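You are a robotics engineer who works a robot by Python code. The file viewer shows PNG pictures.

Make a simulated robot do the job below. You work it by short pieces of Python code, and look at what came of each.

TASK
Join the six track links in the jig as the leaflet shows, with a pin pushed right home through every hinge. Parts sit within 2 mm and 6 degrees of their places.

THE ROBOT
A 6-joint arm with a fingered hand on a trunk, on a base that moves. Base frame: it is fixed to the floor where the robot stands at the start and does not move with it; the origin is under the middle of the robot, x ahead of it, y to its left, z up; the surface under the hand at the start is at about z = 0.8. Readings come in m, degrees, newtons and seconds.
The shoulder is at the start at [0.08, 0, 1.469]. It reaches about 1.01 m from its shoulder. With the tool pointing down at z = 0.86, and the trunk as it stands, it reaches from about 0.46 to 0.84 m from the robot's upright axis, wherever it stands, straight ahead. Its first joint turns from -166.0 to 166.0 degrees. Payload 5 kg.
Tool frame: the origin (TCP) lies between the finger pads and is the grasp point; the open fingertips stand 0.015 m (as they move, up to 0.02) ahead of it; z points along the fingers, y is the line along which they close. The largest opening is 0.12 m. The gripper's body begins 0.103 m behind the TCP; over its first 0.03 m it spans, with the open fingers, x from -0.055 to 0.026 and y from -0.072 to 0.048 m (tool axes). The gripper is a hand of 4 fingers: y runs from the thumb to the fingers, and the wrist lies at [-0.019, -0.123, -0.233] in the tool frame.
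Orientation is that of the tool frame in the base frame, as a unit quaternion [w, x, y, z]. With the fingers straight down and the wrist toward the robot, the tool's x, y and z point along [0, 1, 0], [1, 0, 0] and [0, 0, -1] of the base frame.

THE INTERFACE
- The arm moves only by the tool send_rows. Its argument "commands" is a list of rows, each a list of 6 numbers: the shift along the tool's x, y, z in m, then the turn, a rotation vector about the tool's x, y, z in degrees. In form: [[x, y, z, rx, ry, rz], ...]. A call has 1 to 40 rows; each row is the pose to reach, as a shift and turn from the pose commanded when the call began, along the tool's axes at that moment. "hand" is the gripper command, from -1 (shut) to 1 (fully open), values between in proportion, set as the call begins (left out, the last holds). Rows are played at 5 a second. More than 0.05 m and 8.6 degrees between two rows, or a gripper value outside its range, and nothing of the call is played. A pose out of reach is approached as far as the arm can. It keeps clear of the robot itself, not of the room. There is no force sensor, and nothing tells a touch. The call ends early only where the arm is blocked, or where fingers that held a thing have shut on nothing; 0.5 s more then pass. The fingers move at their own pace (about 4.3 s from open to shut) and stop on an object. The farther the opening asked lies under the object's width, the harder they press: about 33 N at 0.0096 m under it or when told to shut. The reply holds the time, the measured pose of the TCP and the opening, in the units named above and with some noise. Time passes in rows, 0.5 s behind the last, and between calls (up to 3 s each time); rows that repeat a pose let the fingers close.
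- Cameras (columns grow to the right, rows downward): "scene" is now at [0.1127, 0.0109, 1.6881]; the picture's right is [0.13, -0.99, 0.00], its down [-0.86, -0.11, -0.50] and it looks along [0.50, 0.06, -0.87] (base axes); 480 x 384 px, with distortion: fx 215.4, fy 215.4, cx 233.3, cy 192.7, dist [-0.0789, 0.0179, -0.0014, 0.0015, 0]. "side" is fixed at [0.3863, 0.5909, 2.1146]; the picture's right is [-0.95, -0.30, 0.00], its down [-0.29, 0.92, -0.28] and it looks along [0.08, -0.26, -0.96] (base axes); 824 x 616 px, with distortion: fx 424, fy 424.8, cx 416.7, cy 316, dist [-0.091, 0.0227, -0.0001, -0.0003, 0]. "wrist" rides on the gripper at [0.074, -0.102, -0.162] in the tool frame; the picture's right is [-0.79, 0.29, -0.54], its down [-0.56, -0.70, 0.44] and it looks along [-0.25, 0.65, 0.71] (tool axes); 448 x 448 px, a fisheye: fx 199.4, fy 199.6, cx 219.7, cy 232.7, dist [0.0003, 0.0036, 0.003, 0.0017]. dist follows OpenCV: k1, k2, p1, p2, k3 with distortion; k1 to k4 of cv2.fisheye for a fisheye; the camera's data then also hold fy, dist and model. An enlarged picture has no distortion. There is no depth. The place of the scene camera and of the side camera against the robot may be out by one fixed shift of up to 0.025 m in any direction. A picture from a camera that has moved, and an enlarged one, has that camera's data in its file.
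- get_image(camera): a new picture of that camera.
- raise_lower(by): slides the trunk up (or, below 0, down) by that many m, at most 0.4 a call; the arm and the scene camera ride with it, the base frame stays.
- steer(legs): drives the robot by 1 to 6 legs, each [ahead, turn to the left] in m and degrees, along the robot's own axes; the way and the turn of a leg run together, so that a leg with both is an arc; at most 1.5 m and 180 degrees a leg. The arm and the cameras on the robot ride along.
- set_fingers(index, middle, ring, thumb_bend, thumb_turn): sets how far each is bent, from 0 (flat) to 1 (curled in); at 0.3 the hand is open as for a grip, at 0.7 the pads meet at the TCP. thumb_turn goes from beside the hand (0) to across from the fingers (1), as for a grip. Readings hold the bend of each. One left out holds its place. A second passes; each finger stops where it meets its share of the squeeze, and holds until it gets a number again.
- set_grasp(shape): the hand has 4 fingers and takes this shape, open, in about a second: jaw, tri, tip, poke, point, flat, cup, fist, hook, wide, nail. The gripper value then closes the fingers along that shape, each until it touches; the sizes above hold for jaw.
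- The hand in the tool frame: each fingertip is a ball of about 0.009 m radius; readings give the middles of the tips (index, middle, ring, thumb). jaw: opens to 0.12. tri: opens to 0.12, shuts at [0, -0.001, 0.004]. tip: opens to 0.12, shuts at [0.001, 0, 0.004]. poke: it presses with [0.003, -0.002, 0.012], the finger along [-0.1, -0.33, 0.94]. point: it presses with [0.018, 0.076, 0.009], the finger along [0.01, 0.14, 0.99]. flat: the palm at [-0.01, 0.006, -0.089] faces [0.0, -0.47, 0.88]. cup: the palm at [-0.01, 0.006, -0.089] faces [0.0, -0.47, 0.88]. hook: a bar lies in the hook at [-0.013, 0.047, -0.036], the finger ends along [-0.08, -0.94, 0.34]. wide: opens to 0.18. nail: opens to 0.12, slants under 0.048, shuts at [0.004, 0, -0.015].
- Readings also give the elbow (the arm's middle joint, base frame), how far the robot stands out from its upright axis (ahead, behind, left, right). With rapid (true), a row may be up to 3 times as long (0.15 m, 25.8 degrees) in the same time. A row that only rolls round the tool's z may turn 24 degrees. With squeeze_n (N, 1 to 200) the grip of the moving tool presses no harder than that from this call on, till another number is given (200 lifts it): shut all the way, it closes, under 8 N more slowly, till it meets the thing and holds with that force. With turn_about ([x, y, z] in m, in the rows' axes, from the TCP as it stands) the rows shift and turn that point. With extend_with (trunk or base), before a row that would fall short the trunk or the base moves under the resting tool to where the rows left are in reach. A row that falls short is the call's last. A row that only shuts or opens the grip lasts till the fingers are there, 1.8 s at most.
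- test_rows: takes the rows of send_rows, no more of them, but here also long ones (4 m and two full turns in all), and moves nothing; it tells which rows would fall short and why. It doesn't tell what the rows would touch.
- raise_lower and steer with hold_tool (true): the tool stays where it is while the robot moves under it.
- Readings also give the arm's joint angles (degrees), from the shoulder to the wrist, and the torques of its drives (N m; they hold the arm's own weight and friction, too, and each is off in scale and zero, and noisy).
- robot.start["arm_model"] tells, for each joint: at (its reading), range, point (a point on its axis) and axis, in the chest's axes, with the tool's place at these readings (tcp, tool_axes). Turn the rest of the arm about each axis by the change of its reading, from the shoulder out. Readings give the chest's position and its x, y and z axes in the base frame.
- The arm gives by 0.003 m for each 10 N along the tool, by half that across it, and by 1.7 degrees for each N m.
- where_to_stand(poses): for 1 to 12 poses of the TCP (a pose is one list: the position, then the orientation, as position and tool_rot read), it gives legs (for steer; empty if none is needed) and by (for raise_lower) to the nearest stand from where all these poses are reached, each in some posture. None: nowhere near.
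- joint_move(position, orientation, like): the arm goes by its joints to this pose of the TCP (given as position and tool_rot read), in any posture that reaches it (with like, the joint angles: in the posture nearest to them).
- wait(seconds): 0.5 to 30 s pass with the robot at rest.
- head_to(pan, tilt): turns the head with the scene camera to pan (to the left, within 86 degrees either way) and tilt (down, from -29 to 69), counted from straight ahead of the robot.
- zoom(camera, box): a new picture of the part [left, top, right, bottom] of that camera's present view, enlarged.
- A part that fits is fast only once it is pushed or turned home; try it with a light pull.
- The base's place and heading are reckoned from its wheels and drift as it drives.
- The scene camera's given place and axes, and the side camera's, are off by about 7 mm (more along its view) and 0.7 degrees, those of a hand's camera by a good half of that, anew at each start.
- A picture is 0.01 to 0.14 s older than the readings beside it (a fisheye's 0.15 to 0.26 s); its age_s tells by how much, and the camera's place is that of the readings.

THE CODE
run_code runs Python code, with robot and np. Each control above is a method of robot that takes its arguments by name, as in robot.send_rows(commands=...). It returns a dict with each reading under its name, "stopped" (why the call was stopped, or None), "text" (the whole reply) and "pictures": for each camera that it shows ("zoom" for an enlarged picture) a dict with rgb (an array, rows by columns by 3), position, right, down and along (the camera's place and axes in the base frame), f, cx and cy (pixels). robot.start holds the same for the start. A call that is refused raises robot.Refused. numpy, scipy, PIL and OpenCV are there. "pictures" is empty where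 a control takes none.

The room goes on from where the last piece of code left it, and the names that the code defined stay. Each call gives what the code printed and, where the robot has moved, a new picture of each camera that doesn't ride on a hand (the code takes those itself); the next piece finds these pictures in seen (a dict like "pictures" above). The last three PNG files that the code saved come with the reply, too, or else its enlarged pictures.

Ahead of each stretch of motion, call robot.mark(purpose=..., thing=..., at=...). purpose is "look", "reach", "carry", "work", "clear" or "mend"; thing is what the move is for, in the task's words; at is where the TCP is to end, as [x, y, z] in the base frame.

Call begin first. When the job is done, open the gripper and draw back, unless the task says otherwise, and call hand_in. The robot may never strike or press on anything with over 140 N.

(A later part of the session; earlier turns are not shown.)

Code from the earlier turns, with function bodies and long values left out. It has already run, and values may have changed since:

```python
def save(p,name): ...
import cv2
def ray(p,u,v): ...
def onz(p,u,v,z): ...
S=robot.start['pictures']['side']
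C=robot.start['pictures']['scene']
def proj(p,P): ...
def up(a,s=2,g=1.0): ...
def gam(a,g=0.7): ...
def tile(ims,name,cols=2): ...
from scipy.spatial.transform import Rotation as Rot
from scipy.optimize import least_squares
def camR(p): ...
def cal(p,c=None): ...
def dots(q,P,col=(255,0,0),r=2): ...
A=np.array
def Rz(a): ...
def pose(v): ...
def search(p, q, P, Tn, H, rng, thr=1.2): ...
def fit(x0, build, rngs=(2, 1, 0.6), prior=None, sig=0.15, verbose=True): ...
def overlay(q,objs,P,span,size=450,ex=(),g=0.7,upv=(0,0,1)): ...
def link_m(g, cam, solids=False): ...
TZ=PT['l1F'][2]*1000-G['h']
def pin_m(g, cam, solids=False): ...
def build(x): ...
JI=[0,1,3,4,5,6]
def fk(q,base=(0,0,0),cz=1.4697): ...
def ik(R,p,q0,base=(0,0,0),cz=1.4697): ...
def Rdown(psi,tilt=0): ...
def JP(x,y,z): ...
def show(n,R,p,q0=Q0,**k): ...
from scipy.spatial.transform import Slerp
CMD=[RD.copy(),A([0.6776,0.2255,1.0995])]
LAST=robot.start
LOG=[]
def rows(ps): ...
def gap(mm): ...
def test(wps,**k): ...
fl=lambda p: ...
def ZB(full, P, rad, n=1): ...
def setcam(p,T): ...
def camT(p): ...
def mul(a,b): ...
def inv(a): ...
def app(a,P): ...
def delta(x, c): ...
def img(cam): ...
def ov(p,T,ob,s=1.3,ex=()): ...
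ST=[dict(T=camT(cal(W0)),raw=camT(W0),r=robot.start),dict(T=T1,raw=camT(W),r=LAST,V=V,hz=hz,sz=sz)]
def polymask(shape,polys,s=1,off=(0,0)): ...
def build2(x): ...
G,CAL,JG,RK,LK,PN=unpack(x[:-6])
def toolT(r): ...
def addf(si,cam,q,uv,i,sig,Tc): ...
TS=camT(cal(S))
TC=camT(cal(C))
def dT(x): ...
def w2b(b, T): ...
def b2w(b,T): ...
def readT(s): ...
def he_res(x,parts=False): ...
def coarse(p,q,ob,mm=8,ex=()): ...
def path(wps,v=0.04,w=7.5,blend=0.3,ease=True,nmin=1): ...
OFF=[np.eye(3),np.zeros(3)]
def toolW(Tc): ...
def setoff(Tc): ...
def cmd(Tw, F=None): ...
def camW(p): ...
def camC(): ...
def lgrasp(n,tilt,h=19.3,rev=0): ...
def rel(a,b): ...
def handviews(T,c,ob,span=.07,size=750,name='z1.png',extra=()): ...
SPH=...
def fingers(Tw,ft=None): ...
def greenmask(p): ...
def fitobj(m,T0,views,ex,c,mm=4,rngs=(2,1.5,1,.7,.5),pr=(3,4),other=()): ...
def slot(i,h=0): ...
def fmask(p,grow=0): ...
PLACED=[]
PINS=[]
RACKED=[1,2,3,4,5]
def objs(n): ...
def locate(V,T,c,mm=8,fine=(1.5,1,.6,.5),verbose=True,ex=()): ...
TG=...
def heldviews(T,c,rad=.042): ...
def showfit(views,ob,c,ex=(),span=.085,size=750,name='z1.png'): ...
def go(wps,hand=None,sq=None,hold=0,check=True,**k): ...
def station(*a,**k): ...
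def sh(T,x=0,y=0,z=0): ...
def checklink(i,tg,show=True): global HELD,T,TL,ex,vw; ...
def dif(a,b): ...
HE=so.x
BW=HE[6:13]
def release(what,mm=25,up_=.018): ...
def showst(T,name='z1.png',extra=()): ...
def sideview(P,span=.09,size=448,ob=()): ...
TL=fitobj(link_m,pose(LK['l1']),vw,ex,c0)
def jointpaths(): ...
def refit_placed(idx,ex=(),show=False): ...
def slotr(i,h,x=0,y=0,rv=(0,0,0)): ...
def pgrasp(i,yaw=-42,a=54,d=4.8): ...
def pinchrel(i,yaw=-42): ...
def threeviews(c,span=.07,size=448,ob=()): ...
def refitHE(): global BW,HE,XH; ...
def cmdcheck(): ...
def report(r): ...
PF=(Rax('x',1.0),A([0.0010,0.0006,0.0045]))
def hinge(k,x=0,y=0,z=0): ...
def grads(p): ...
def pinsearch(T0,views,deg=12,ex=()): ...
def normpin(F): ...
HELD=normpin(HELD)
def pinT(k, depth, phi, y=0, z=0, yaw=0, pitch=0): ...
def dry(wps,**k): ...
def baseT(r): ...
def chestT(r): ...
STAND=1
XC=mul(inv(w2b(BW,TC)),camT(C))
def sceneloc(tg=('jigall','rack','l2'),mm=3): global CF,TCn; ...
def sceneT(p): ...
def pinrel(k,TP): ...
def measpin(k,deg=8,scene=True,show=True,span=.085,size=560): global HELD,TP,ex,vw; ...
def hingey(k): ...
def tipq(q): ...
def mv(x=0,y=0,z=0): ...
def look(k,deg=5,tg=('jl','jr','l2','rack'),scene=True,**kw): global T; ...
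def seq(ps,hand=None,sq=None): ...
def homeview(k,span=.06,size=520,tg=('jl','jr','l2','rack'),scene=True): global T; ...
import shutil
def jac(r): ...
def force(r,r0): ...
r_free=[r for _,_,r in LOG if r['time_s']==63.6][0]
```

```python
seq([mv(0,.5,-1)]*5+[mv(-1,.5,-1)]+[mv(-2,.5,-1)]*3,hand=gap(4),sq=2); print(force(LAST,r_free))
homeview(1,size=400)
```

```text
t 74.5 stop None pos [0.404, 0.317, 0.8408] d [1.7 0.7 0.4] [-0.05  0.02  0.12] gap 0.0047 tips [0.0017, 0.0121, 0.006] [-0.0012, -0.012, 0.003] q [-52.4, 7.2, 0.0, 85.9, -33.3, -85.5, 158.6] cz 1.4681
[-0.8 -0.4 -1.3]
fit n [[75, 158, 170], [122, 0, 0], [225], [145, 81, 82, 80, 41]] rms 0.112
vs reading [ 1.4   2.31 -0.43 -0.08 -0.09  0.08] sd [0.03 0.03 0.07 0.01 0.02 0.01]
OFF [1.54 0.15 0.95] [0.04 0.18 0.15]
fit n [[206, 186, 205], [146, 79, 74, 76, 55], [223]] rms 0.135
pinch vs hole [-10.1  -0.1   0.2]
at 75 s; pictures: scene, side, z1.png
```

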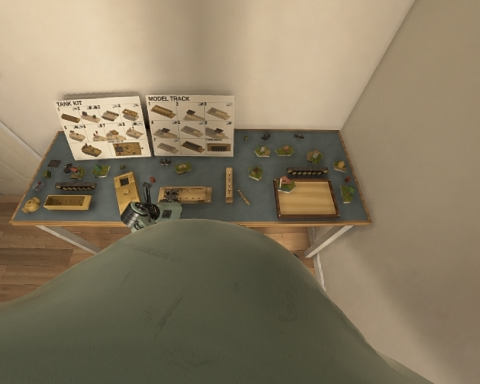

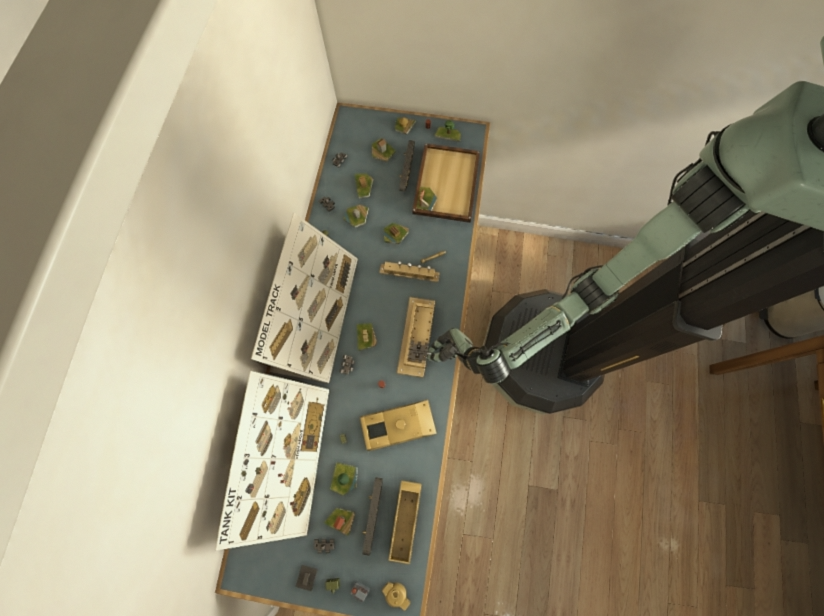

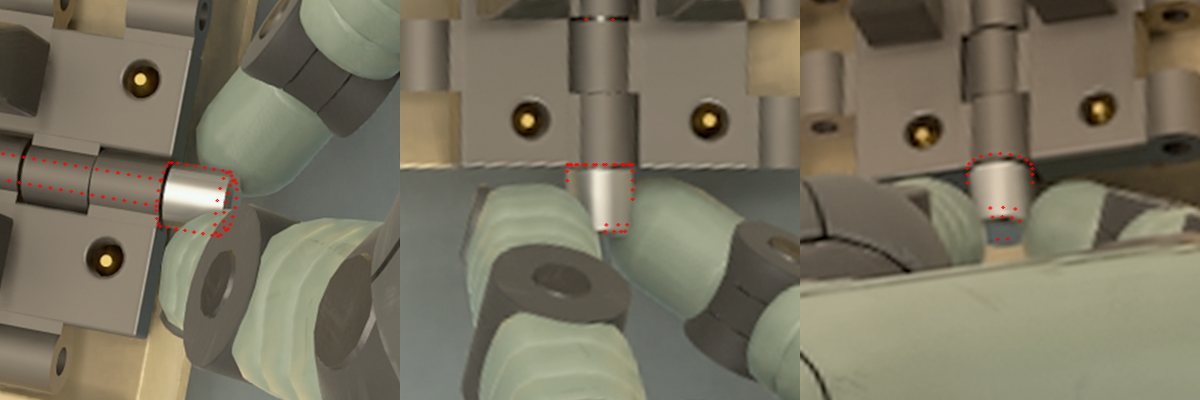

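```python
robot.mark(purpose='work',thing='push the first pin flush',at=fl(mv(2.3)[1]))
seq([mv(1.2),mv(2.3),mv(2.3)])
robot.mark(purpose='clear',thing='first pin',at=fl(mv(-25,0,100)[1]))
seq([mv(0),mv(-6,0,1),mv(-16,0,12),mv(-22,0,45),mv(-25,0,80),mv(-25,0,100)],hand=gap(24))
refit_placed([0,1]); PINS.append(pinT(1,G['S']+.3,0))
save(sideview(hinge(1,15),.09,600,[(pin_m,G,PINS[0])]+objs('jig')[:3]),'z1.png')
def arc(b,d,t):
    h=np.radians(b[2]); a=np.radians(t); c=d*np.sinc(a/2/np.pi); return A([b[0]+c*np.cos(h+a/2),b[1]+c*np.sin(h+a/2),b[2]+t])
def ikb(T,b,cz=1.4697,j7=None):
    w=app(T,[-.019,-.123,-.233]); s=A(b[:2])+.08*Rz(b[2])[:2,0]; az=np.degrees(np.arctan2(*(w[:2]-s)[::-1])); hx=T[0]@[0,.6,.8]; ra=(az-np.degrees(np.arctan2(hx[1],hx[0]))+180)%360-180
    best=None
    for j in ([ra,ra+70,ra-70] if j7 is None else [j7]):
        q,e=ik(*T,A([-(az-b[2]),15,0,75,-.3*ra if abs(ra)<120 else 0,-80,j]),base=b,cz=cz)
        if best is None or e<best[1]-.5: best=(q,e)
    return best
OFF[:]=[np.eye(3),np.zeros(3)]
def lplace(i,tilt,h=0,rev=0): return cmd((Rdown(JG[3]+rev,tilt),slot(i,19.3+h)[1]))
b0=A([-.098,0,0])
for d,t in ((.3,-30),(.32,-40),(.34,-50),(.38,-55)):
    b=arc(b0,d,t); print(d,t,b.round(3))
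    for n,Tt in (('l4',lgrasp('l4',-33)),('l4up',lgrasp('l4',-33,90)),('s3',lplace(3,-33)),('l5',lgrasp('l5',-8,rev=180)),('s4',lplace(4,-8,0,180)),('s4up',lplace(4,-8,35,180))):
        q,e=ikb(Tt,b); print('  ',n,q[JI].round(0),round(e,1),'elbow rel',fk(q)[2][2].round(2))
```

```text
t 75.6 stop None pos [0.4032, 0.3157, 0.8417] d [-1.4 -0.9  1.3] [-0.12  0.08  0.36] gap 0.0058 tips [0.002, 0.0121, 0.0053] [-0.0012, -0.012, 0.003] q [-52.2, 7.3, 0.0, 85.6, -33.2, -85.5, 158.3] cz 1.4681
t 77.7 stop None pos [0.3795, 0.3118, 0.9405] d [-0.4 -1.1  0.1] [-0.08  0.1   0.25] gap 0.025 tips [0.0017, 0.0208, 0.0056] [0.0004, -0.0231, 0.0037] q [-54.6, 6.1, 0.0, 104.1, -34.2, -101.2, 150.7] cz 1.4688
fit n [[177, 239, 238]] rms 0.115
placed [ 0.23  0.03 -0.68 -0.08 -0.23 -0.04 -0.04  0.08]
0.3 -30 [  0.188  -0.077 -30.   ]
   l4 [-30.  34.  37. -52. -61. 137.] 0.0 elbow rel [0.3  0.13 1.15]
   l4up [-30.  28.  59. -47. -72. 124.] 0.0 elbow rel [0.28 0.11 1.13]
   s3 [-99. -18. 109. -26. -48.  82.] 0.0 elbow rel [ 0.09 -0.09  1.07]
   l5 [-35.  20.  68. -18. -53.  43.] 0.0 elbow rel [0.22 0.1  1.1 ]
   s4 [ -85.   27.   58.   25. -115. -125.] 31.1 elbow rel [0.1  0.22 1.13]
   s4up [ -85.   30.   55.   25. -115. -124.] 59.3 elbow rel [0.1  0.24 1.14]
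0.32 -40 [  0.197  -0.107 -40.   ]
   l4 [-44.  34.  37. -52. -64. 140.] 0.0 elbow rel [0.27 0.18 1.15]
   l4up [-44.  29.  58. -48. -75. 127.] 0.0 elbow rel [0.24 0.16 1.13]
   s3 [-112.  -12.  105.  -28.  -51.   85.] 0.0 elbow rel [ 0.1  -0.05  1.06]
   l5 [-49.  21.  66. -21. -54.  48.] 0.0 elbow rel [0.2  0.14 1.1 ]
   s4 [ -97.   32.   54.   26. -115. -124.] 7.5 elbow rel [0.05 0.24 1.14]
   s4up [ -97.   35.   50.   26. -115. -123.] 34.3 elbow rel [0.05 0.26 1.16]
0.34 -50 [  0.2    -0.139 -50.   ]
   l4 [-58.  37.  30. -53. -65. 146.] 0.0 elbow rel [0.23 0.24 1.17]
   l4up [-58.  31.  55. -48. -77. 131.] 0.0 elbow rel [0.21 0.21 1.14]
   s3 [-123.   -7.   99.  -28.  -52.   86.] 0.0 elbow rel [ 0.08 -0.01  1.06]
   l5 [-63.  23.  63. -24. -54.  54.] 0.0 elbow rel [0.17 0.18 1.11]
   s4 [-108.   39.   41.   25. -110. -125.] 0.0 elbow rel [-0.01  0.27  1.18]
   s4up [-109.   39.   47.   26. -115. -122.] 6.3 elbow rel [-0.01  0.27  1.18]
0.38 -55 [  0.226  -0.169 -55.   ]
   l4 [-67.  33.  38. -51. -71. 145.] 0.0 elbow rel [0.18 0.23 1.15]
   l4up [-67.  28.  59. -48. -81. 132.] 0.0 elbow rel [0.17 0.21 1.13]
   s3 [-133.   -3.   95.  -32.  -54.   91.] 0.0 elbow rel [0.07 0.01 1.06]
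   l5 [-73.  21.  65. -26. -57.  58.] 0.0 elbow rel [0.14 0.18 1.11]
   s4 [-117.   46.   28.   26. -103. -125.] 0.0 elbow rel [-0.06  0.29  1.22]
   s4up [-117.   42.   42.   27. -112. -120.] 0.0 elbow rel [-0.06  0.27  1.19]
at 78 s; pictures: scene, side, z1.png
```

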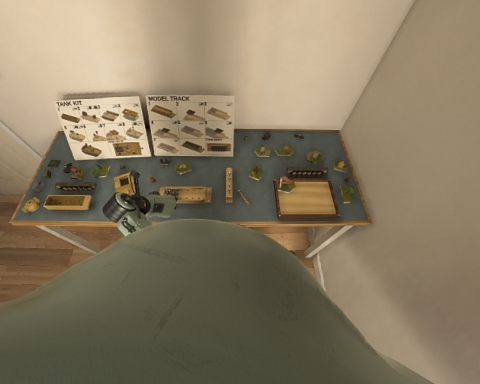

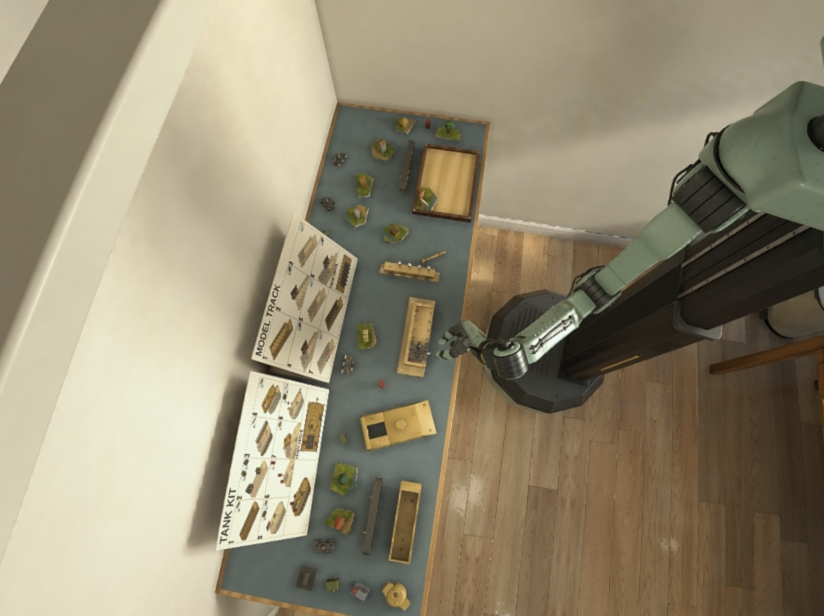

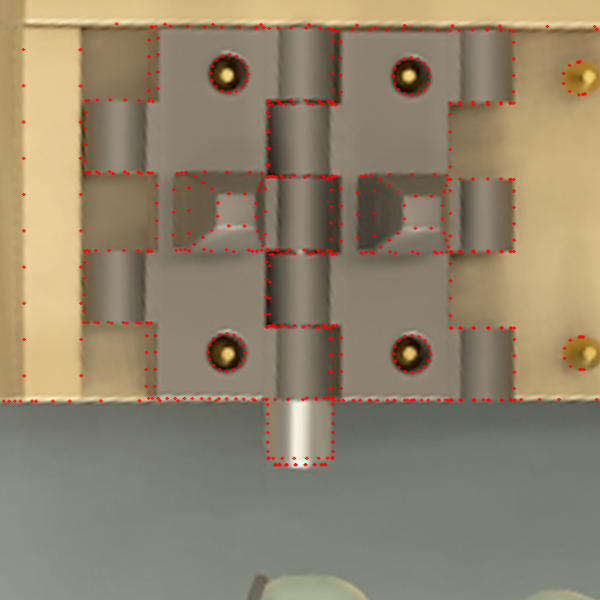

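```python
b=arc(b0,.37,-53); print(b)
for n,Tt in (('l4',lgrasp('l4',-33)),('s3',lplace(3,-33)),('l5',lgrasp('l5',-3,rev=180)),('s4',lplace(4,-3,0,180)),('s4up',lplace(4,-3,35,180))):
    q,e=ikb(Tt,b); print('  ',n,q[JI].round(0),round(e,1))
def drive(legs):
    global STAND
    r0=LAST; r=robot.steer(legs=legs); a,b=chestT(r0),chestT(r)
    h=np.degrees(np.arctan2(*(b[0]@a[0].T)[[1,0],0])); R=Rz(h); CMD[:]=[R@CMD[0],R@(CMD[1]-a[1])+b[1]]; report(r); STAND+=1
    e=cmdcheck().mean(0); CMD[1]=CMD[1]+e; print(r['robot x, y, heading'],h,e*1000)
robot.mark(purpose='reach',thing='third track link',at=fl(lgrasp('l4',-33)[1]))
drive([[.37,-53]])
W=img('wrist'); save(dict(rgb=up(W['rgb'],1.5,.8)),'z1.png')
```

```text
[  0.2214  -0.1593 -53.    ]
   l4 [-64.  33.  38. -52. -70. 144.] 0.0
   s3 [-130.   -4.   97.  -31.  -54.   90.] 0.0
   l5 [-71.  24.  62. -29. -60.  57.] 0.0
   s4 [-113.   38.   44.   29. -108. -125.] 0.0
   s4up [-113.   36.   53.   30. -114. -121.] 0.0
t 81.0 stop None pos [0.7557, -0.341, 0.9416] d [ 0.  -1.3  0.9] [-0.17  0.16  0.15] gap 0.025 tips [0.0017, 0.0208, 0.0056] [0.0004, -0.0231, 0.0037] q [-54.6, 6.2, 0.0, 104.0, -34.1, -101.2, 150.7] cz 1.4691
[0.2122, -0.1547, -51.8] -51.94620716479593 [-0.4526 -1.8132  0.484 ]
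at 81 s; pictures: scene, side, z1.png
```

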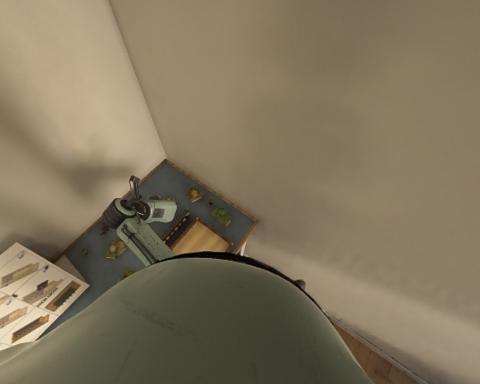

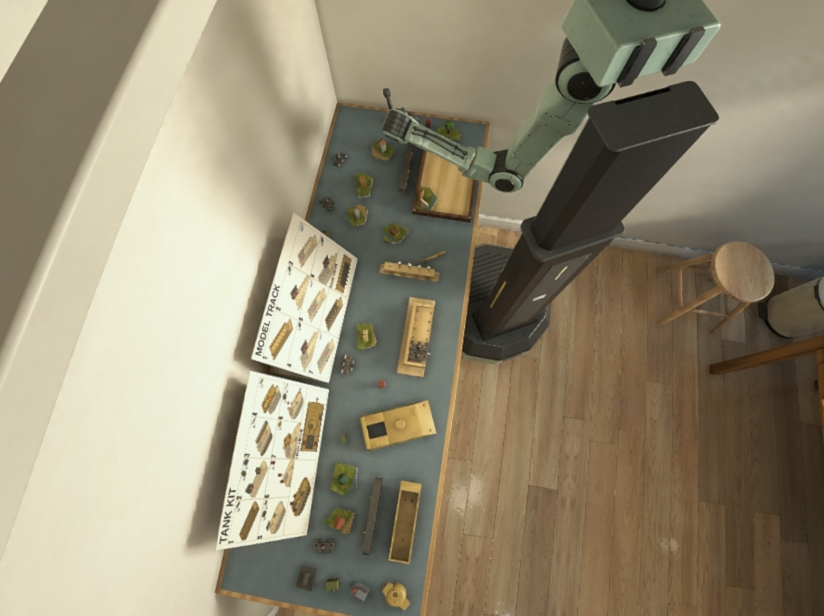

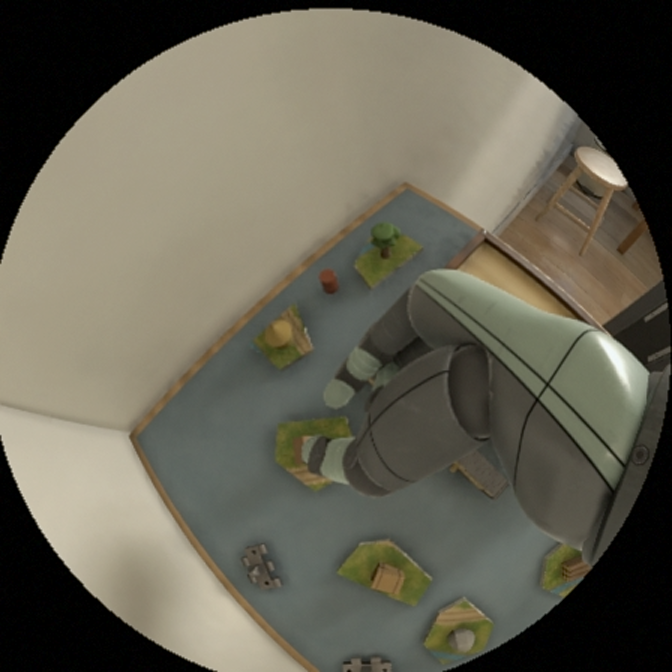

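```python
def reloc(wt,ct=(),mm=20):
    global BW,W
    W=img('wrist'); Cn=img('scene'); V=[]
    for F,T0,tg in ((W,camW(W),wt),(Cn,b2w(BW,mul(camT(Cn),inv(XC))),ct)):
        for t in tg:
            P,rad,n=TG[t]() if t in TG else (pose(LK[t])[1]+[0,0,.01],.05,t); p=ZB(setcam(F,T0),P,rad+.005)
            V.append((fmask(p) if F is W else p,T0,objs(n)))
    c=np.mean([ob[0][2][1] for _,_,ob in V],0); D=lambda x:delta([x[0],x[1],0,0,0,x[2]],c); x=np.zeros(3)
    for m_ in (mm,mm/3,3):
        M=[coarse(p,setcam(p,mul(D(x),T0)),ob,m_) for p,T0,ob in V]
        so=least_squares(lambda x:np.r_[np.concatenate([((proj(setcam(p,mul(D(x),T0)),P)-uv)/sc/np.sqrt(len(P))/.7).ravel() for (p,T0,ob),(P,uv,sc) in zip(V,M) if len(P)>=8]),x[:2]/30,x[2:]/2],x); x=so.x
    print('drift',x.round(2),'cost',round(so.cost,2))
    Ts=[(np.eye(3),c+d) for d in ([.2,0,0],[0,.2,0],[-.2,-.2,0])]; b=BW.copy()
    def f(y): b[[0,1,5]]=y; return np.concatenate([w2b(b,mul(D(x),t))[1]-w2b(BW,t)[1] for t in Ts])*1000
    f(least_squares(f,BW[[0,1,5]]).x); BW=b.copy(); print(BW.round(2))
    tile([ov(p,mul(D(x),T0),ob,1) for p,T0,ob in V],'z1.png',4)
reloc(['l4','l5'],['l5'])
Wc=setcam(W,camW(W)); print('table corner',Rz(-JG[3])@onz(Wc,131/1.5,433/1.5,TZ/1000),Rz(-JG[3])@onz(Wc,225/1.5,587/1.5,TZ/1000))
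for uv in ((5,407),(60,423),(120,431)):
    o,d=ray(Wc,*(A(uv)/1.5)); o2,d2=ray(cal(S),316,0); o3,d3=ray(cal(S),336,95); n=np.cross(d2,d3); print(Rz(-JG[3])@(o+d*((o2-o)@n)/(d@n)))
```

```text
drift [ -3.17 -13.58  -0.71] cost 7.57
[-2.45  9.53 -6.14  0.12  0.04  0.55  0.7 ]
table corner [ 0.9424 -0.6708  0.8054] [ 0.9473 -0.4133  0.8054]
[ 0.9445 -0.6707  1.0109]
[ 0.9427 -0.6648  0.9365]
[ 0.9486 -0.6768  0.8215]
at 81 s; pictures: z1.png
```

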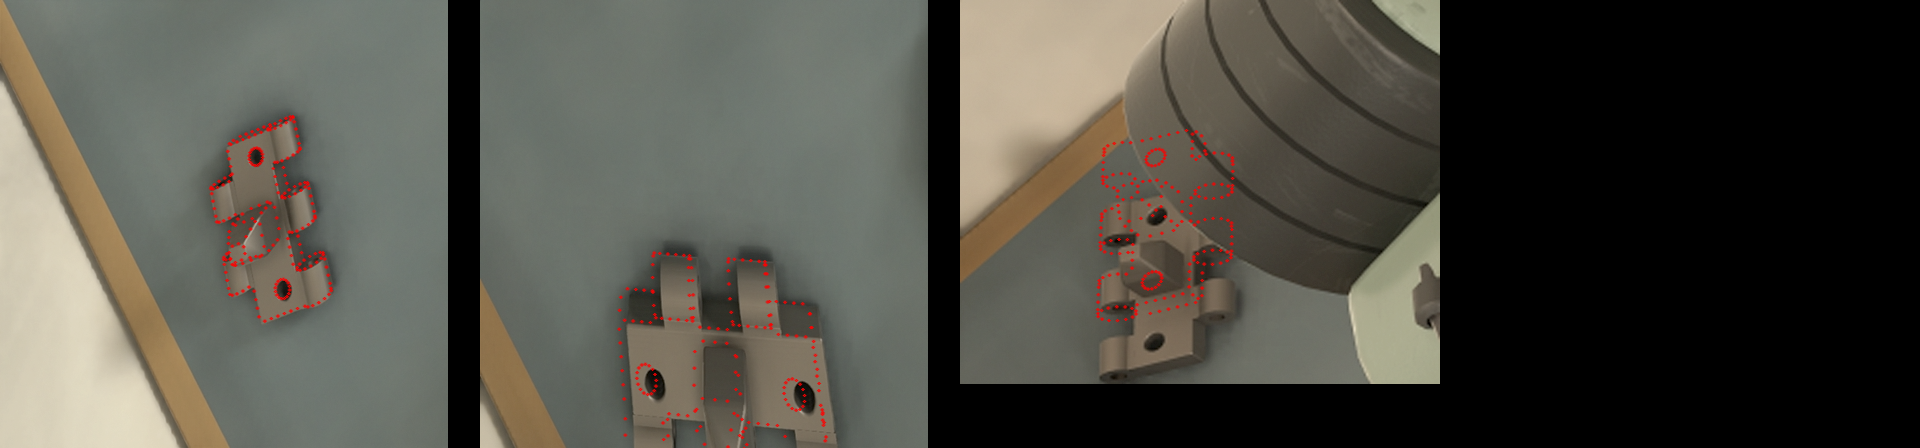

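```python
SCS=w2b(HE[6:13],TC)[1]-C['position']; SCR=camR(C).T@w2b(HE[6:13],TC)[0]
def sceneG(p): return b2w(BW,(camR(p)@SCR,A(p['position'])+SCS))
import inspect
def sceneloc(tg=('jigall','rack','l2'),mm=8):
    global CF,TCn,SCS
    CF=img('scene'); Tc=sceneG(CF); F=setcam(CF,Tc); V=[]
    for t in tg:
        P,rad,n=TG[t]() if t in TG else (pose(LK[t])[1]+[0,0,.01],.05,t); p=ZB(F,P,rad); p['mask']=greenmask(p); V.append((p,n))
    TCn=locate(V,Tc,JP(0,0,30),mm); CF=setcam(CF,TCn); sceneloc.V=V; return TCn
reloc(['l4','l5'],[],6)
HSP=[((0,0,0),.012),((.003,.022,.004),.01),((0,-.023,.003),.011),((.004,.035,-.016),.013),((.006,.045,-.04),.014),((.003,-.033,-.018),.014),((.004,-.04,-.05),.017),((0,-.035,-.08),.024),((.008,.025,-.09),.02),((-.04,.025,-.09),.02),((-.015,.03,-.035),.014),((-.036,.03,-.042),.014),((-.013,.008,-.035),.013),((-.035,.006,-.044),.013),((-.04,-.02,-.12),.025),((-.015,-.04,-.14),.045),((.078,-.115,-.172),.028),((-.019,-.085,-.185),.045),((-.019,-.123,-.233),.06)]
HC=A([c for c,r in HSP]); HR=A([r for c,r in HSP])
toJ=lambda P:A(P)@Rz(JG[3])
Sc=cal(S); OB=[]
for n,uv,r_,h_ in (('house',(383,150),.02,.06),('crate',(364,185),.02,.035),('rock',(357,215),.02,.035),('logs',(396,233),.022,.035),('bags',(366,336),.025,.035),('barrel',(381,384),.012,.035),('hut',(405,125),.02,.05),('tree',(448,132),.02,.07),('hullA',(385,428),.045,.05),('hullB',(417,420),.045,.05),('fir',(344,478),.02,.07),('well',(340,520),.022,.06),('track1',(375,495),.015,.045),('track2',(372,518),.015,.045),('track3',(369,542),.015,.045),('tub1',(407,500),.035,.045),('tub2',(402,545),.035,.045),('deck',(306,577),.03,.03),('box',(333,585),.02,.03),('engine',(360,591),.025,.04)):
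    OB.append((n,toJ(onz(Sc,*uv,TZ/1000+.012)),r_,h_))
def clear(ps,extra=()):
    best={}
    for Tb in ps:
        Tw=b2w(BW,Tb); P=toJ(app(Tw,np.r_[HC,A([c for c,r in extra]).reshape(-1,3)])); R_=np.r_[HR,[r for c,r in extra]]; h=P[:,2]-TZ/1000; d={}
        d['wall']=np.minimum(.945-P[:,0],P[:,1]+.668)-R_; d['table']=h-R_
        s=np.clip((P[:,0]-.735)*.515+h*.857,0,.305); d['leaflet']=np.sqrt((P[:,0]-.735-s*.515)**2+(h-s*.857)**2+(P[:,1]-np.clip(P[:,1],-.035,.822))**2)-R_
        for n,c,r_,h_ in OB+[(f'pin{i}',toJ(PN[i][:3]/1000),.005,.071) for i in RACKED]+[(f'horn{i+1}',toJ(t[1]),.005,.062) for i,t in enumerate(PLACED)]:
            d[n]=np.hypot(np.maximum(np.linalg.norm(P[:,:2]-c[:2],axis=1)-r_,0),np.maximum(h-h_,0))-R_
        for n,c,lo,hi in (('jig',JG,(-28,-98,0),(37,98,42)),('rack',RK,(-82,-13,0),(82,13,34))):
            Q=P-toJ(c[:3]/1000); d[n]=np.linalg.norm(Q-np.clip(Q,A(lo)/1000,A(hi)/1000),axis=1)-R_
        for n,v in d.items():
            if n not in best or v.min()<best[n][0]: best[n]=(v.min(),int(v.argmin()))
    print({n:(round(v*1000),i) for n,(v,i) in best.items() if v<.035})
OFF[:]=[np.eye(3),np.zeros(3)]
g_=lgrasp('l4',-35); wp=[(g_[0],g_[1]+[-.012,0,.07]),(g_[0],g_[1]+[0,0,.014])]; kw=dict(v=[.035,.02],blend=.45)
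dry(wp,**kw); clear(path(wp,**kw)); clear([g_])
```

```text
drift [ 0.99 -1.1  -0.38] cost 1.0
[-6.42  7.46 -6.14  0.12  0.04  0.93  0.7 ]
n 11 min [ -64.    7.   40.  -53. -100.  135.] max [-55.  33. 101. -35. -70. 149.] end [-63.  33.  40. -53. -70. 144.] err 0.0
{'wall': (26, 16), 'table': (22, 2)}
{'wall': (26, 16), 'table': (9, 2)}
at 81 s; pictures: z1.png
```

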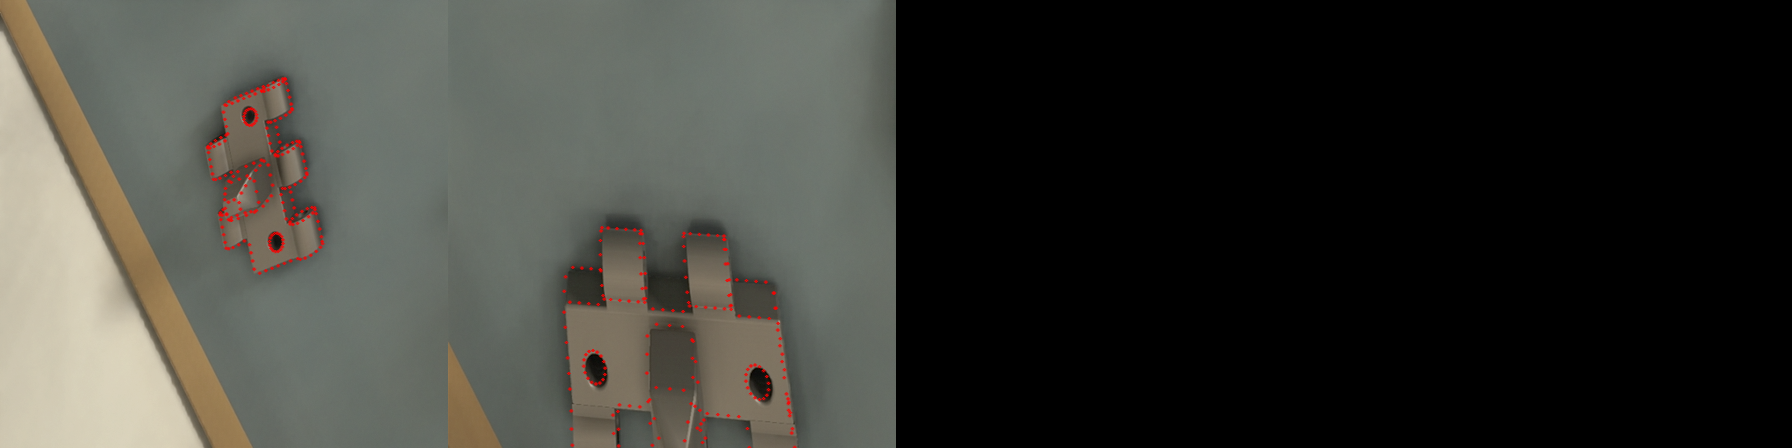

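```python
wp[1]=(g_[0],g_[1]+[0,0,.010])
go(wp,hold=2,**kw)
c0=pose(LK['l4'])[1]+[0,0,.02]
T=station(['l4'],c0,mm=4); print('pinch in link',rel(pose(LK['l4']),mul(toolW(T),PF))[:3])
def twoviews(c,ob,span=.09,size=500):
    tips=app(toolW(T),LAST['fingertips'])[[0,3]]; out=[]
    for F,Tc,rad in ((Wc,T,span*.55),(cal(S),TS,.06)):
        p=ZB(F,c,rad,2); q=setcam(p,Tc); v=overlay(q,ob,c,span,size,ex=fingers(toolW(T)),g=.65,upv=(1,.15,0) if p['cam']=='side' else -q['down']); dots(v,tips,col=(0,0,255),r=.009/span*size); out.append(v)
    return out
tile([gam(W['rgb'],.8)]+twoviews(c0,objs('l4')),'z1.png',3)
```

```text
t 83.8 stop None pos [0.9367, -0.2578, 0.8302] d [0.5 0.7 0.1] [0.   0.1  0.07] gap 0.025 tips [0.0017, 0.0208, 0.0056] [0.0004, -0.0231, 0.0037] q [-63.8, 33.3, 0.0, 38.7, -52.7, -69.2, 145.0] cz 1.4681
fit n [[64]] rms 0.072
vs reading [-1.21 -0.85  1.34 -0.02 -0.21  0.12] sd [0.09 0.49 0.82 0.28 0.27 0.23]
OFF [ 2.05  5.06 -2.07] [0.13 0.27 0.02]
pinch in link [-5.36  0.94 27.13]
at 84 s; pictures: scene, side, z1.png
```

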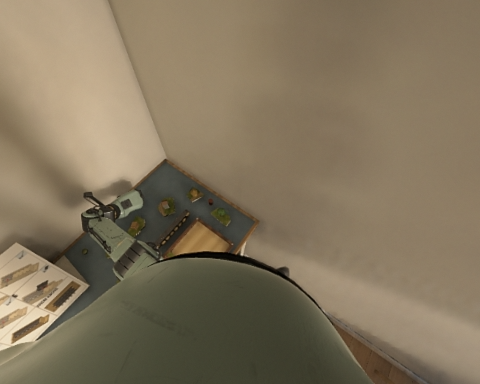

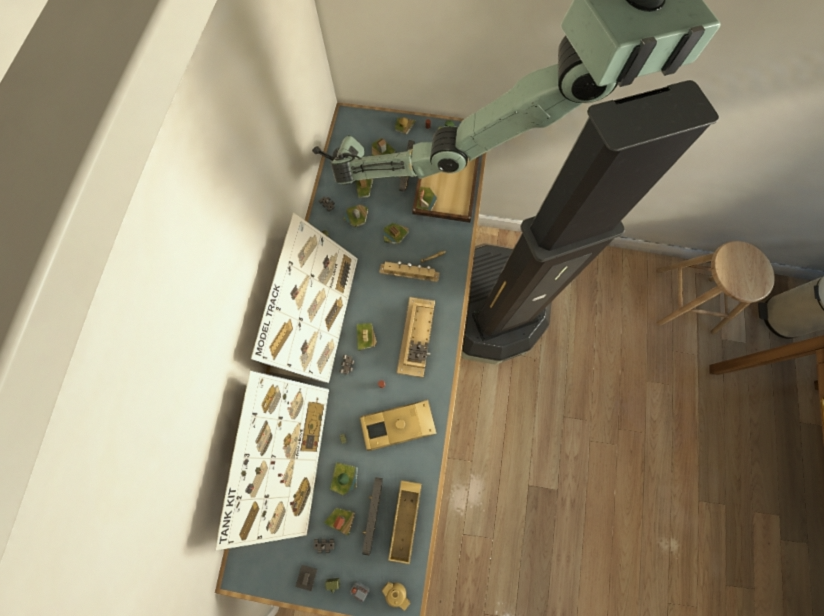

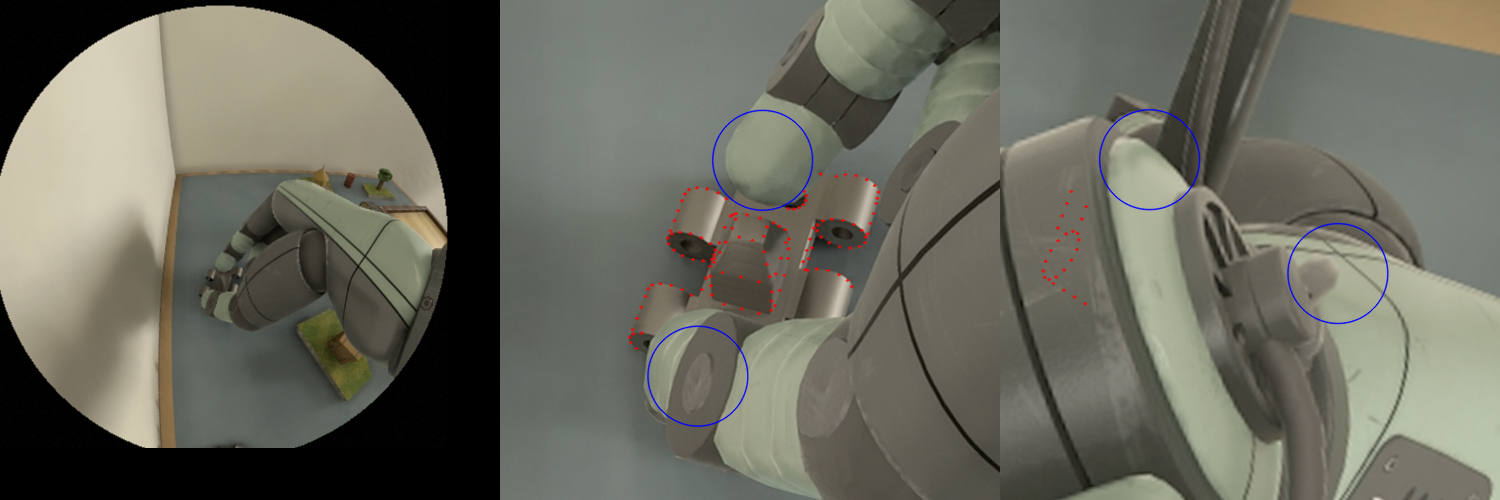

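```python
go([lgrasp('l4',-35,19.3)],v=.005,hold=2)
T=station(['l4'],c0,mm=3); e=rel(pose(LK['l4']),mul(toolW(T),PF))[:3]; print('pinch in link',e)
assert abs(e[0])<2.5 and abs(e[1])<2 and abs(e[2]-19.3)<2.2
go([lgrasp('l4',-35,19.0)],hand=-1,sq=8,hold=3,ease=False)
def aftergrasp(n,side=False):
    global T,W,Wc,TL,HELD
    W=img('wrist'); T=camC(); Wc=setcam(W,T); c0=pose(LK[n])[1]+[0,0,.02]
    vw=heldviews(T,c0-[0,0,.012])[:1]; ex=fingers(toolW(T))
    TL=fitobj(link_m,pose(LK[n]),vw,ex,c0,pr=(.7,3)); print('moved',rel(pose(LK[n]),TL),fit.sd.round(2)); HELD=mul(inv(toolW(T)),TL)
    showfit(vw,[(link_m,G,TL)],c0-[0,0,.012],ex,size=500)
aftergrasp('l4')
```

```text
t 85.3 stop None pos [0.9347, -0.2621, 0.8233] d [0.6 1.5 1.1] [0.43 0.08 0.2 ] gap 0.0242 tips [0.0017, 0.0208, 0.0056] [0.0013, -0.0221, 0.0035] q [-63.3, 33.3, 0.0, 37.7, -53.0, -68.0, 145.7] cz 1.4693
fit n [[33]] rms 0.08
vs reading [ 0.33  0.22 -0.26 -0.04 -0.02  0.03] sd [0.16 0.69 1.17 0.34 0.33 0.31]
OFF [1.21 1.89 1.94] [0.35 0.28 0.09]
pinch in link [ 3.23 -0.14 23.26]
Traceback (most recent call last):
  File "code76", line 4, in <module>
    assert abs(e[0])<2.5 and abs(e[1])<2 and abs(e[2]-19.3)<2.2
           ^^^^^^^^^^^^^^^^^^^^^^^^^^^^^^^^^^^^^^^^^^^^^^^^^^^^
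AssertionError
at 85 s; pictures: scene, side, 758_zoom.png
```

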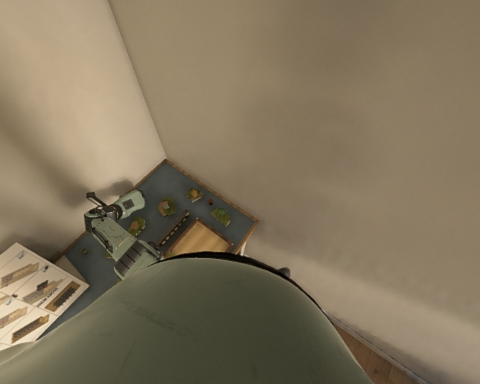

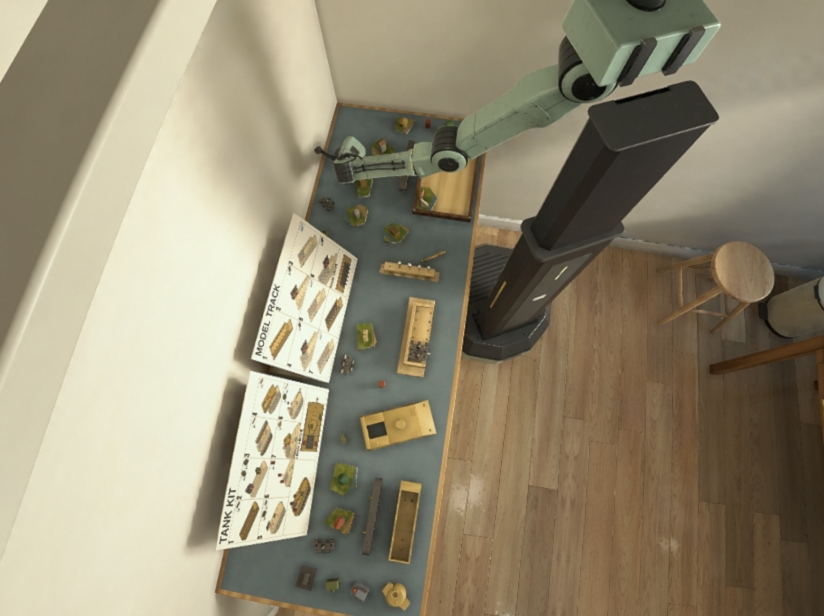

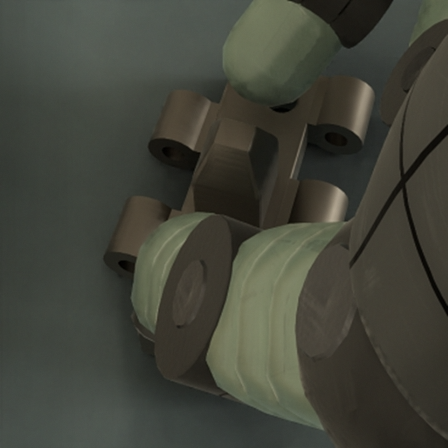

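```python
for s in ST[-2:]: print(dif(readT(s),s['cmd']),dif(toolT(s['r']),s['cmd']),A(s['r']['joint torques'])[JI],s['r']['chest position'],s['r']['chest axes'][2])
hz=ZB(Wc,c0-[0,0,.008],.032,8); a=hz['rgb'].astype(float); hz['rgb']=np.clip(a*2.0,0,255).astype(np.uint8)
search.__defaults__=(0.7,)
def openmask(p,T):
    m=np.zeros((448,448),np.uint8); q=setcam(p,T); Tw=toolW(T); ft=A(LAST['fingertips']); i,t=ft[0],ft[3]
    for ch in ([(i,.0092),(i+[.002,.014,-.014],.011)],[(i+[.002,.016,-.017],.012),(i+[.005,.028,-.04],.014)],[(t+[.0005,0,0],.0112),(t+[.001,-.008,-.014],.011)],[(t+[.001,-.008,-.016],.0115),(t+[-.002,-.016,-.05],.012)],[(A([-.005,-.033,-.07]),.019),(A([-.015,-.02,-.13]),.035)]):
        cv2.fillPoly(m,[cv2.convexHull(proj(q,np.concatenate([app(Tw,c)+r*SPH for c,r in ch])).astype(np.int32))],1)
    p['mask']=m; return p
openmask(hz,T)
T2=locate([(hz,'l4')],T,c0,3); print(rel(pose(LK['l4']),mul(toolW(T2),PF))[:3],fit.sd)
Cn=img('scene'); Tc=sceneG(Cn); cz=ZB(setcam(Cn,Tc),c0,.06,4); c5=ZB(setcam(Cn,Tc),pose(LK['l5'])[1],.06,2)
showfit([(hz,setcam(hz,T2)),(cz,setcam(cz,Tc)),],objs('l4'),c0-[0,0,.008],span=.075,size=700)
```

```text
[ 2.09  4.2  -0.26  0.04  0.07  0.14] [0.53 0.74 0.11 0.   0.1  0.07] [-0.45 22.54  8.32 -1.54 -0.19 -0.04] [0.2136, -0.1565, 1.4681] [0.0002, 0.0001, 1.0]
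[1.14 2.14 1.53 0.37 0.26 0.13] [0.58 1.5  1.14 0.43 0.08 0.2 ] [ 0.64 20.18  6.51 -1.15 -0.23 -0.23] [0.214, -0.1564, 1.4693] [-0.0004, 0.0003, 1.0]
fit n [[107]] rms 0.101
[ 3.84  0.48 20.91] [0.0947 0.3729 0.6627 0.3422 0.2842 0.2498]
at 85 s; pictures: z1.png
```

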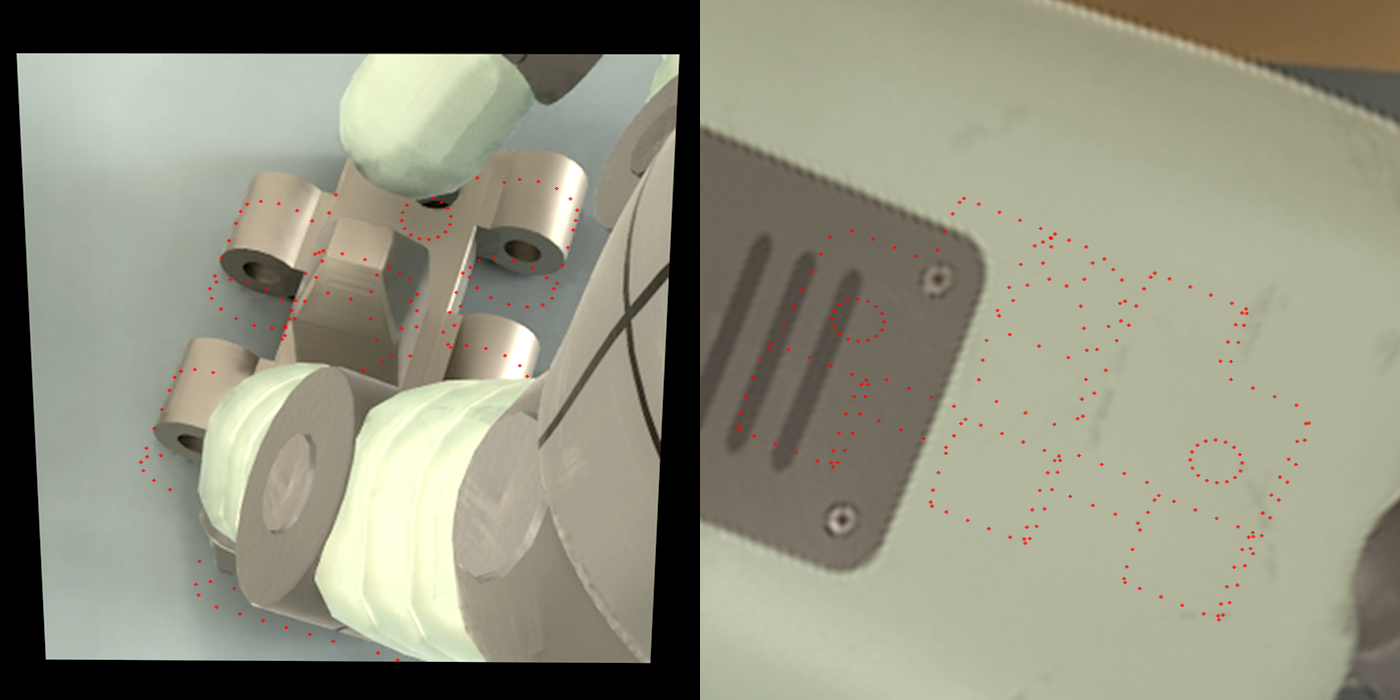

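```python
T2=locate([(hz,'l4')],T,c0,8,fine=(1.5,1,.7,.5,.4,.4)); print(rel(pose(LK['l4']),mul(toolW(T2),PF))[:3],fit.sd, dif(toolW(T2),toolW(T)))
print(app(inv(pose(LK['l4'])),app(toolW(T2),LAST['fingertips']))*1000)
showfit([(hz,setcam(hz,T2))],objs('l4'),c0-[0,0,.008],span=.075,size=700)
```

```text
fit n [[131]] rms 0.08
[ 0.18  0.73 20.03] [0.0617 0.2867 0.4831 0.2413 0.2166 0.1624] [ 1.53  2.77 -3.22  0.19  0.03 -0.01]
[[ 20.3927   1.7479  19.6776]
 [ -4.927  -43.2034  61.7504]
 [ -9.2992 -66.1537  57.2767]
 [-22.5293   0.6032  20.85  ]]
at 85 s; pictures: z1.png
```

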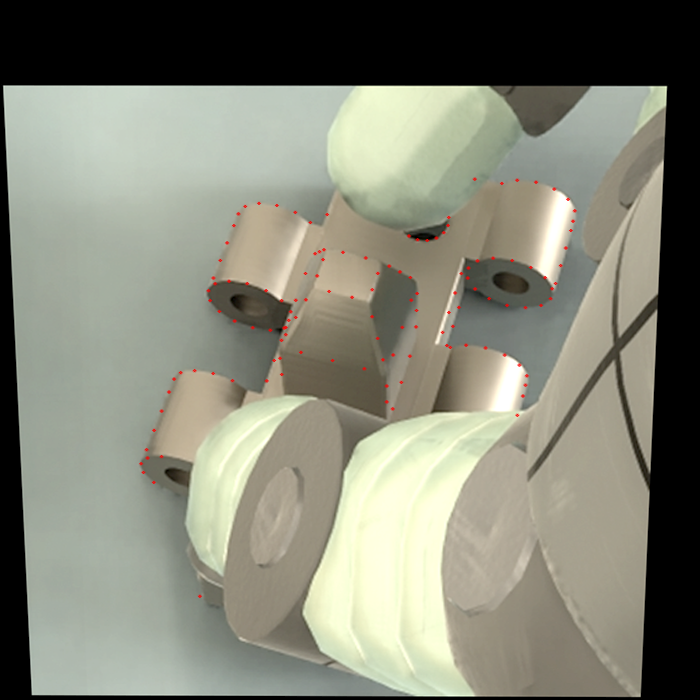

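```python
T=T2; ST[-1]['T']=T2; setoff(T)
go([lgrasp('l4',-35,20.2)],hand=-1,sq=8,hold=3,ease=False)
def bright(p): a=p['rgb'].astype(float); p['rgb']=np.clip(a*min(2.2,max(1,115/a.mean())),0,255).astype(np.uint8); return p
def aftergrasp(n):
    global T,W,Wc,TL,HELD
    W=img('wrist'); T=camC(); Wc=setcam(W,T); c0=pose(LK[n])[1]+[0,0,.02]
    hz=bright(fmask(ZB(Wc,c0-[0,0,.012],.04,3))); vw=[(hz,setcam(hz,T))]
    TL=fitobj(link_m,pose(LK[n]),vw,[],c0,pr=(.7,3)); print('moved',rel(pose(LK[n]),TL),fit.sd.round(2)); HELD=mul(inv(toolW(T)),TL)
    showfit(vw,[(link_m,G,TL)],c0-[0,0,.012],size=500)
aftergrasp('l4')
def heldsph(): return [(app(HELD,A([x,y,5])/1000),.007) for x in (-23,0,23) for y in (-13,13)]
def WJ(x,y,h): return w2b(BW,(np.eye(3),Rz(JG[3])@A([x,y,TZ+h])/1000))[1]
OFF[:]=[np.eye(3),A([0,3,0])/1000]
e_=cmd(slot(3,24),HELD); sl=Slerp([0,1],Rot.from_matrix([CMD[0],e_[0]]))
wp=[(CMD[0],CMD[1]+[-.008,0,.075]),(sl(.6).as_matrix(),WJ(640,-40,128)),cmd(sh(slot(3,62),0,-8),HELD),e_]; kw=dict(v=[.03,.045,.045,.016],blend=.45)
dry(wp,**kw); clear(path(wp,**kw)[1:],heldsph())
```

```text
OFF [ 2.71  4.72 -1.3 ] [0.54 0.31 0.08]
t 86.6 stop None pos [0.9326, -0.2626, 0.8234] d [-0.9  0.7  1.1] [0.17 0.31 0.15] gap 0.0119 tips [0.0013, 0.0142, 0.0048] [0.0009, -0.0145, 0.0029] q [-63.5, 33.1, 0.0, 37.3, -53.8, -68.0, 146.4] cz 1.4699
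fit n [[101]] rms 0.092
moved [2.04 2.29 1.37 0.27 0.14 0.9 ] [0.09 0.21 0.41 0.38 0.33 0.2 ]
n 24 min [-129.  -12.   41.  -53.  -79.   86.] max [-63.  32. 115. -28. -55. 144.] end [-129.   -6.  102.  -30.  -55.   89.] err 0.0
{'wall': (33, 16), 'table': (33, 19), 'pin4': (32, 19), 'horn1': (34, 22), 'horn2': (5, 22), 'jig': (14, 19)}
at 87 s; pictures: scene, side, z1.png
```

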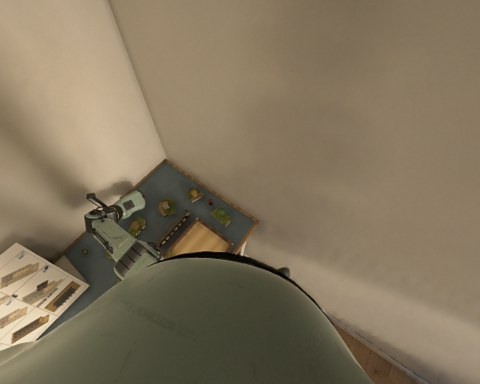

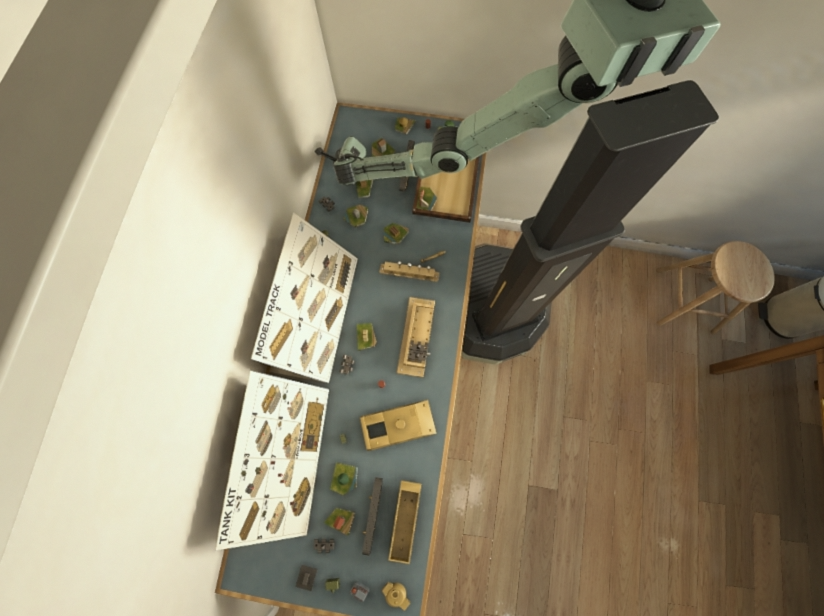

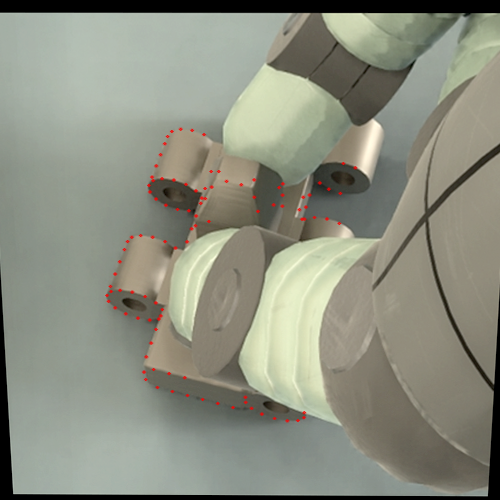

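```python
wp[-1]=cmd(slot(3,31),HELD)
go(wp,hold=2,**kw)
W=img('wrist'); reloc(['jl','l2'],[],10); shutil.copy('z1.png','z2.png'); save(dict(rgb=up(W['rgb'],1.3,.8)),'z1.png')
```

```text
Traceback (most recent call last):
  File "code80", line 3, in <module>
    go(wp,hold=2,**kw)
    ~~^^^^^^^^^^^^^^^^
  File "code31", line 14, in go
    if not t.startswith('every row'): raise RuntimeError(t)
                                      ^^^^^^^^^^^^^^^^^^^^^
RuntimeError: would fall short: row 19, 20, 21, 22, 23, 24, 25 (row 19: the arm would meet the robot's body; short by 0.038 m and 6.0 degrees; no clear posture reaches the last pose from here; it does with the base -0.1 m ahead and 0.0 to the left; it does with the tool turned by [-2.0, 12.0, 9.0] degrees about the base axes; with extend_with the robot looks for a place from which the rows are in reach)
fingertips at the last pose, as now bent (base frame): [[0.455, 0.284, 0.885], [0.443, 0.234, 0.931], [0.442, 0.209, 0.927], [0.426, 0.277, 0.886]]
at 87 s; pictures: scene, side
```

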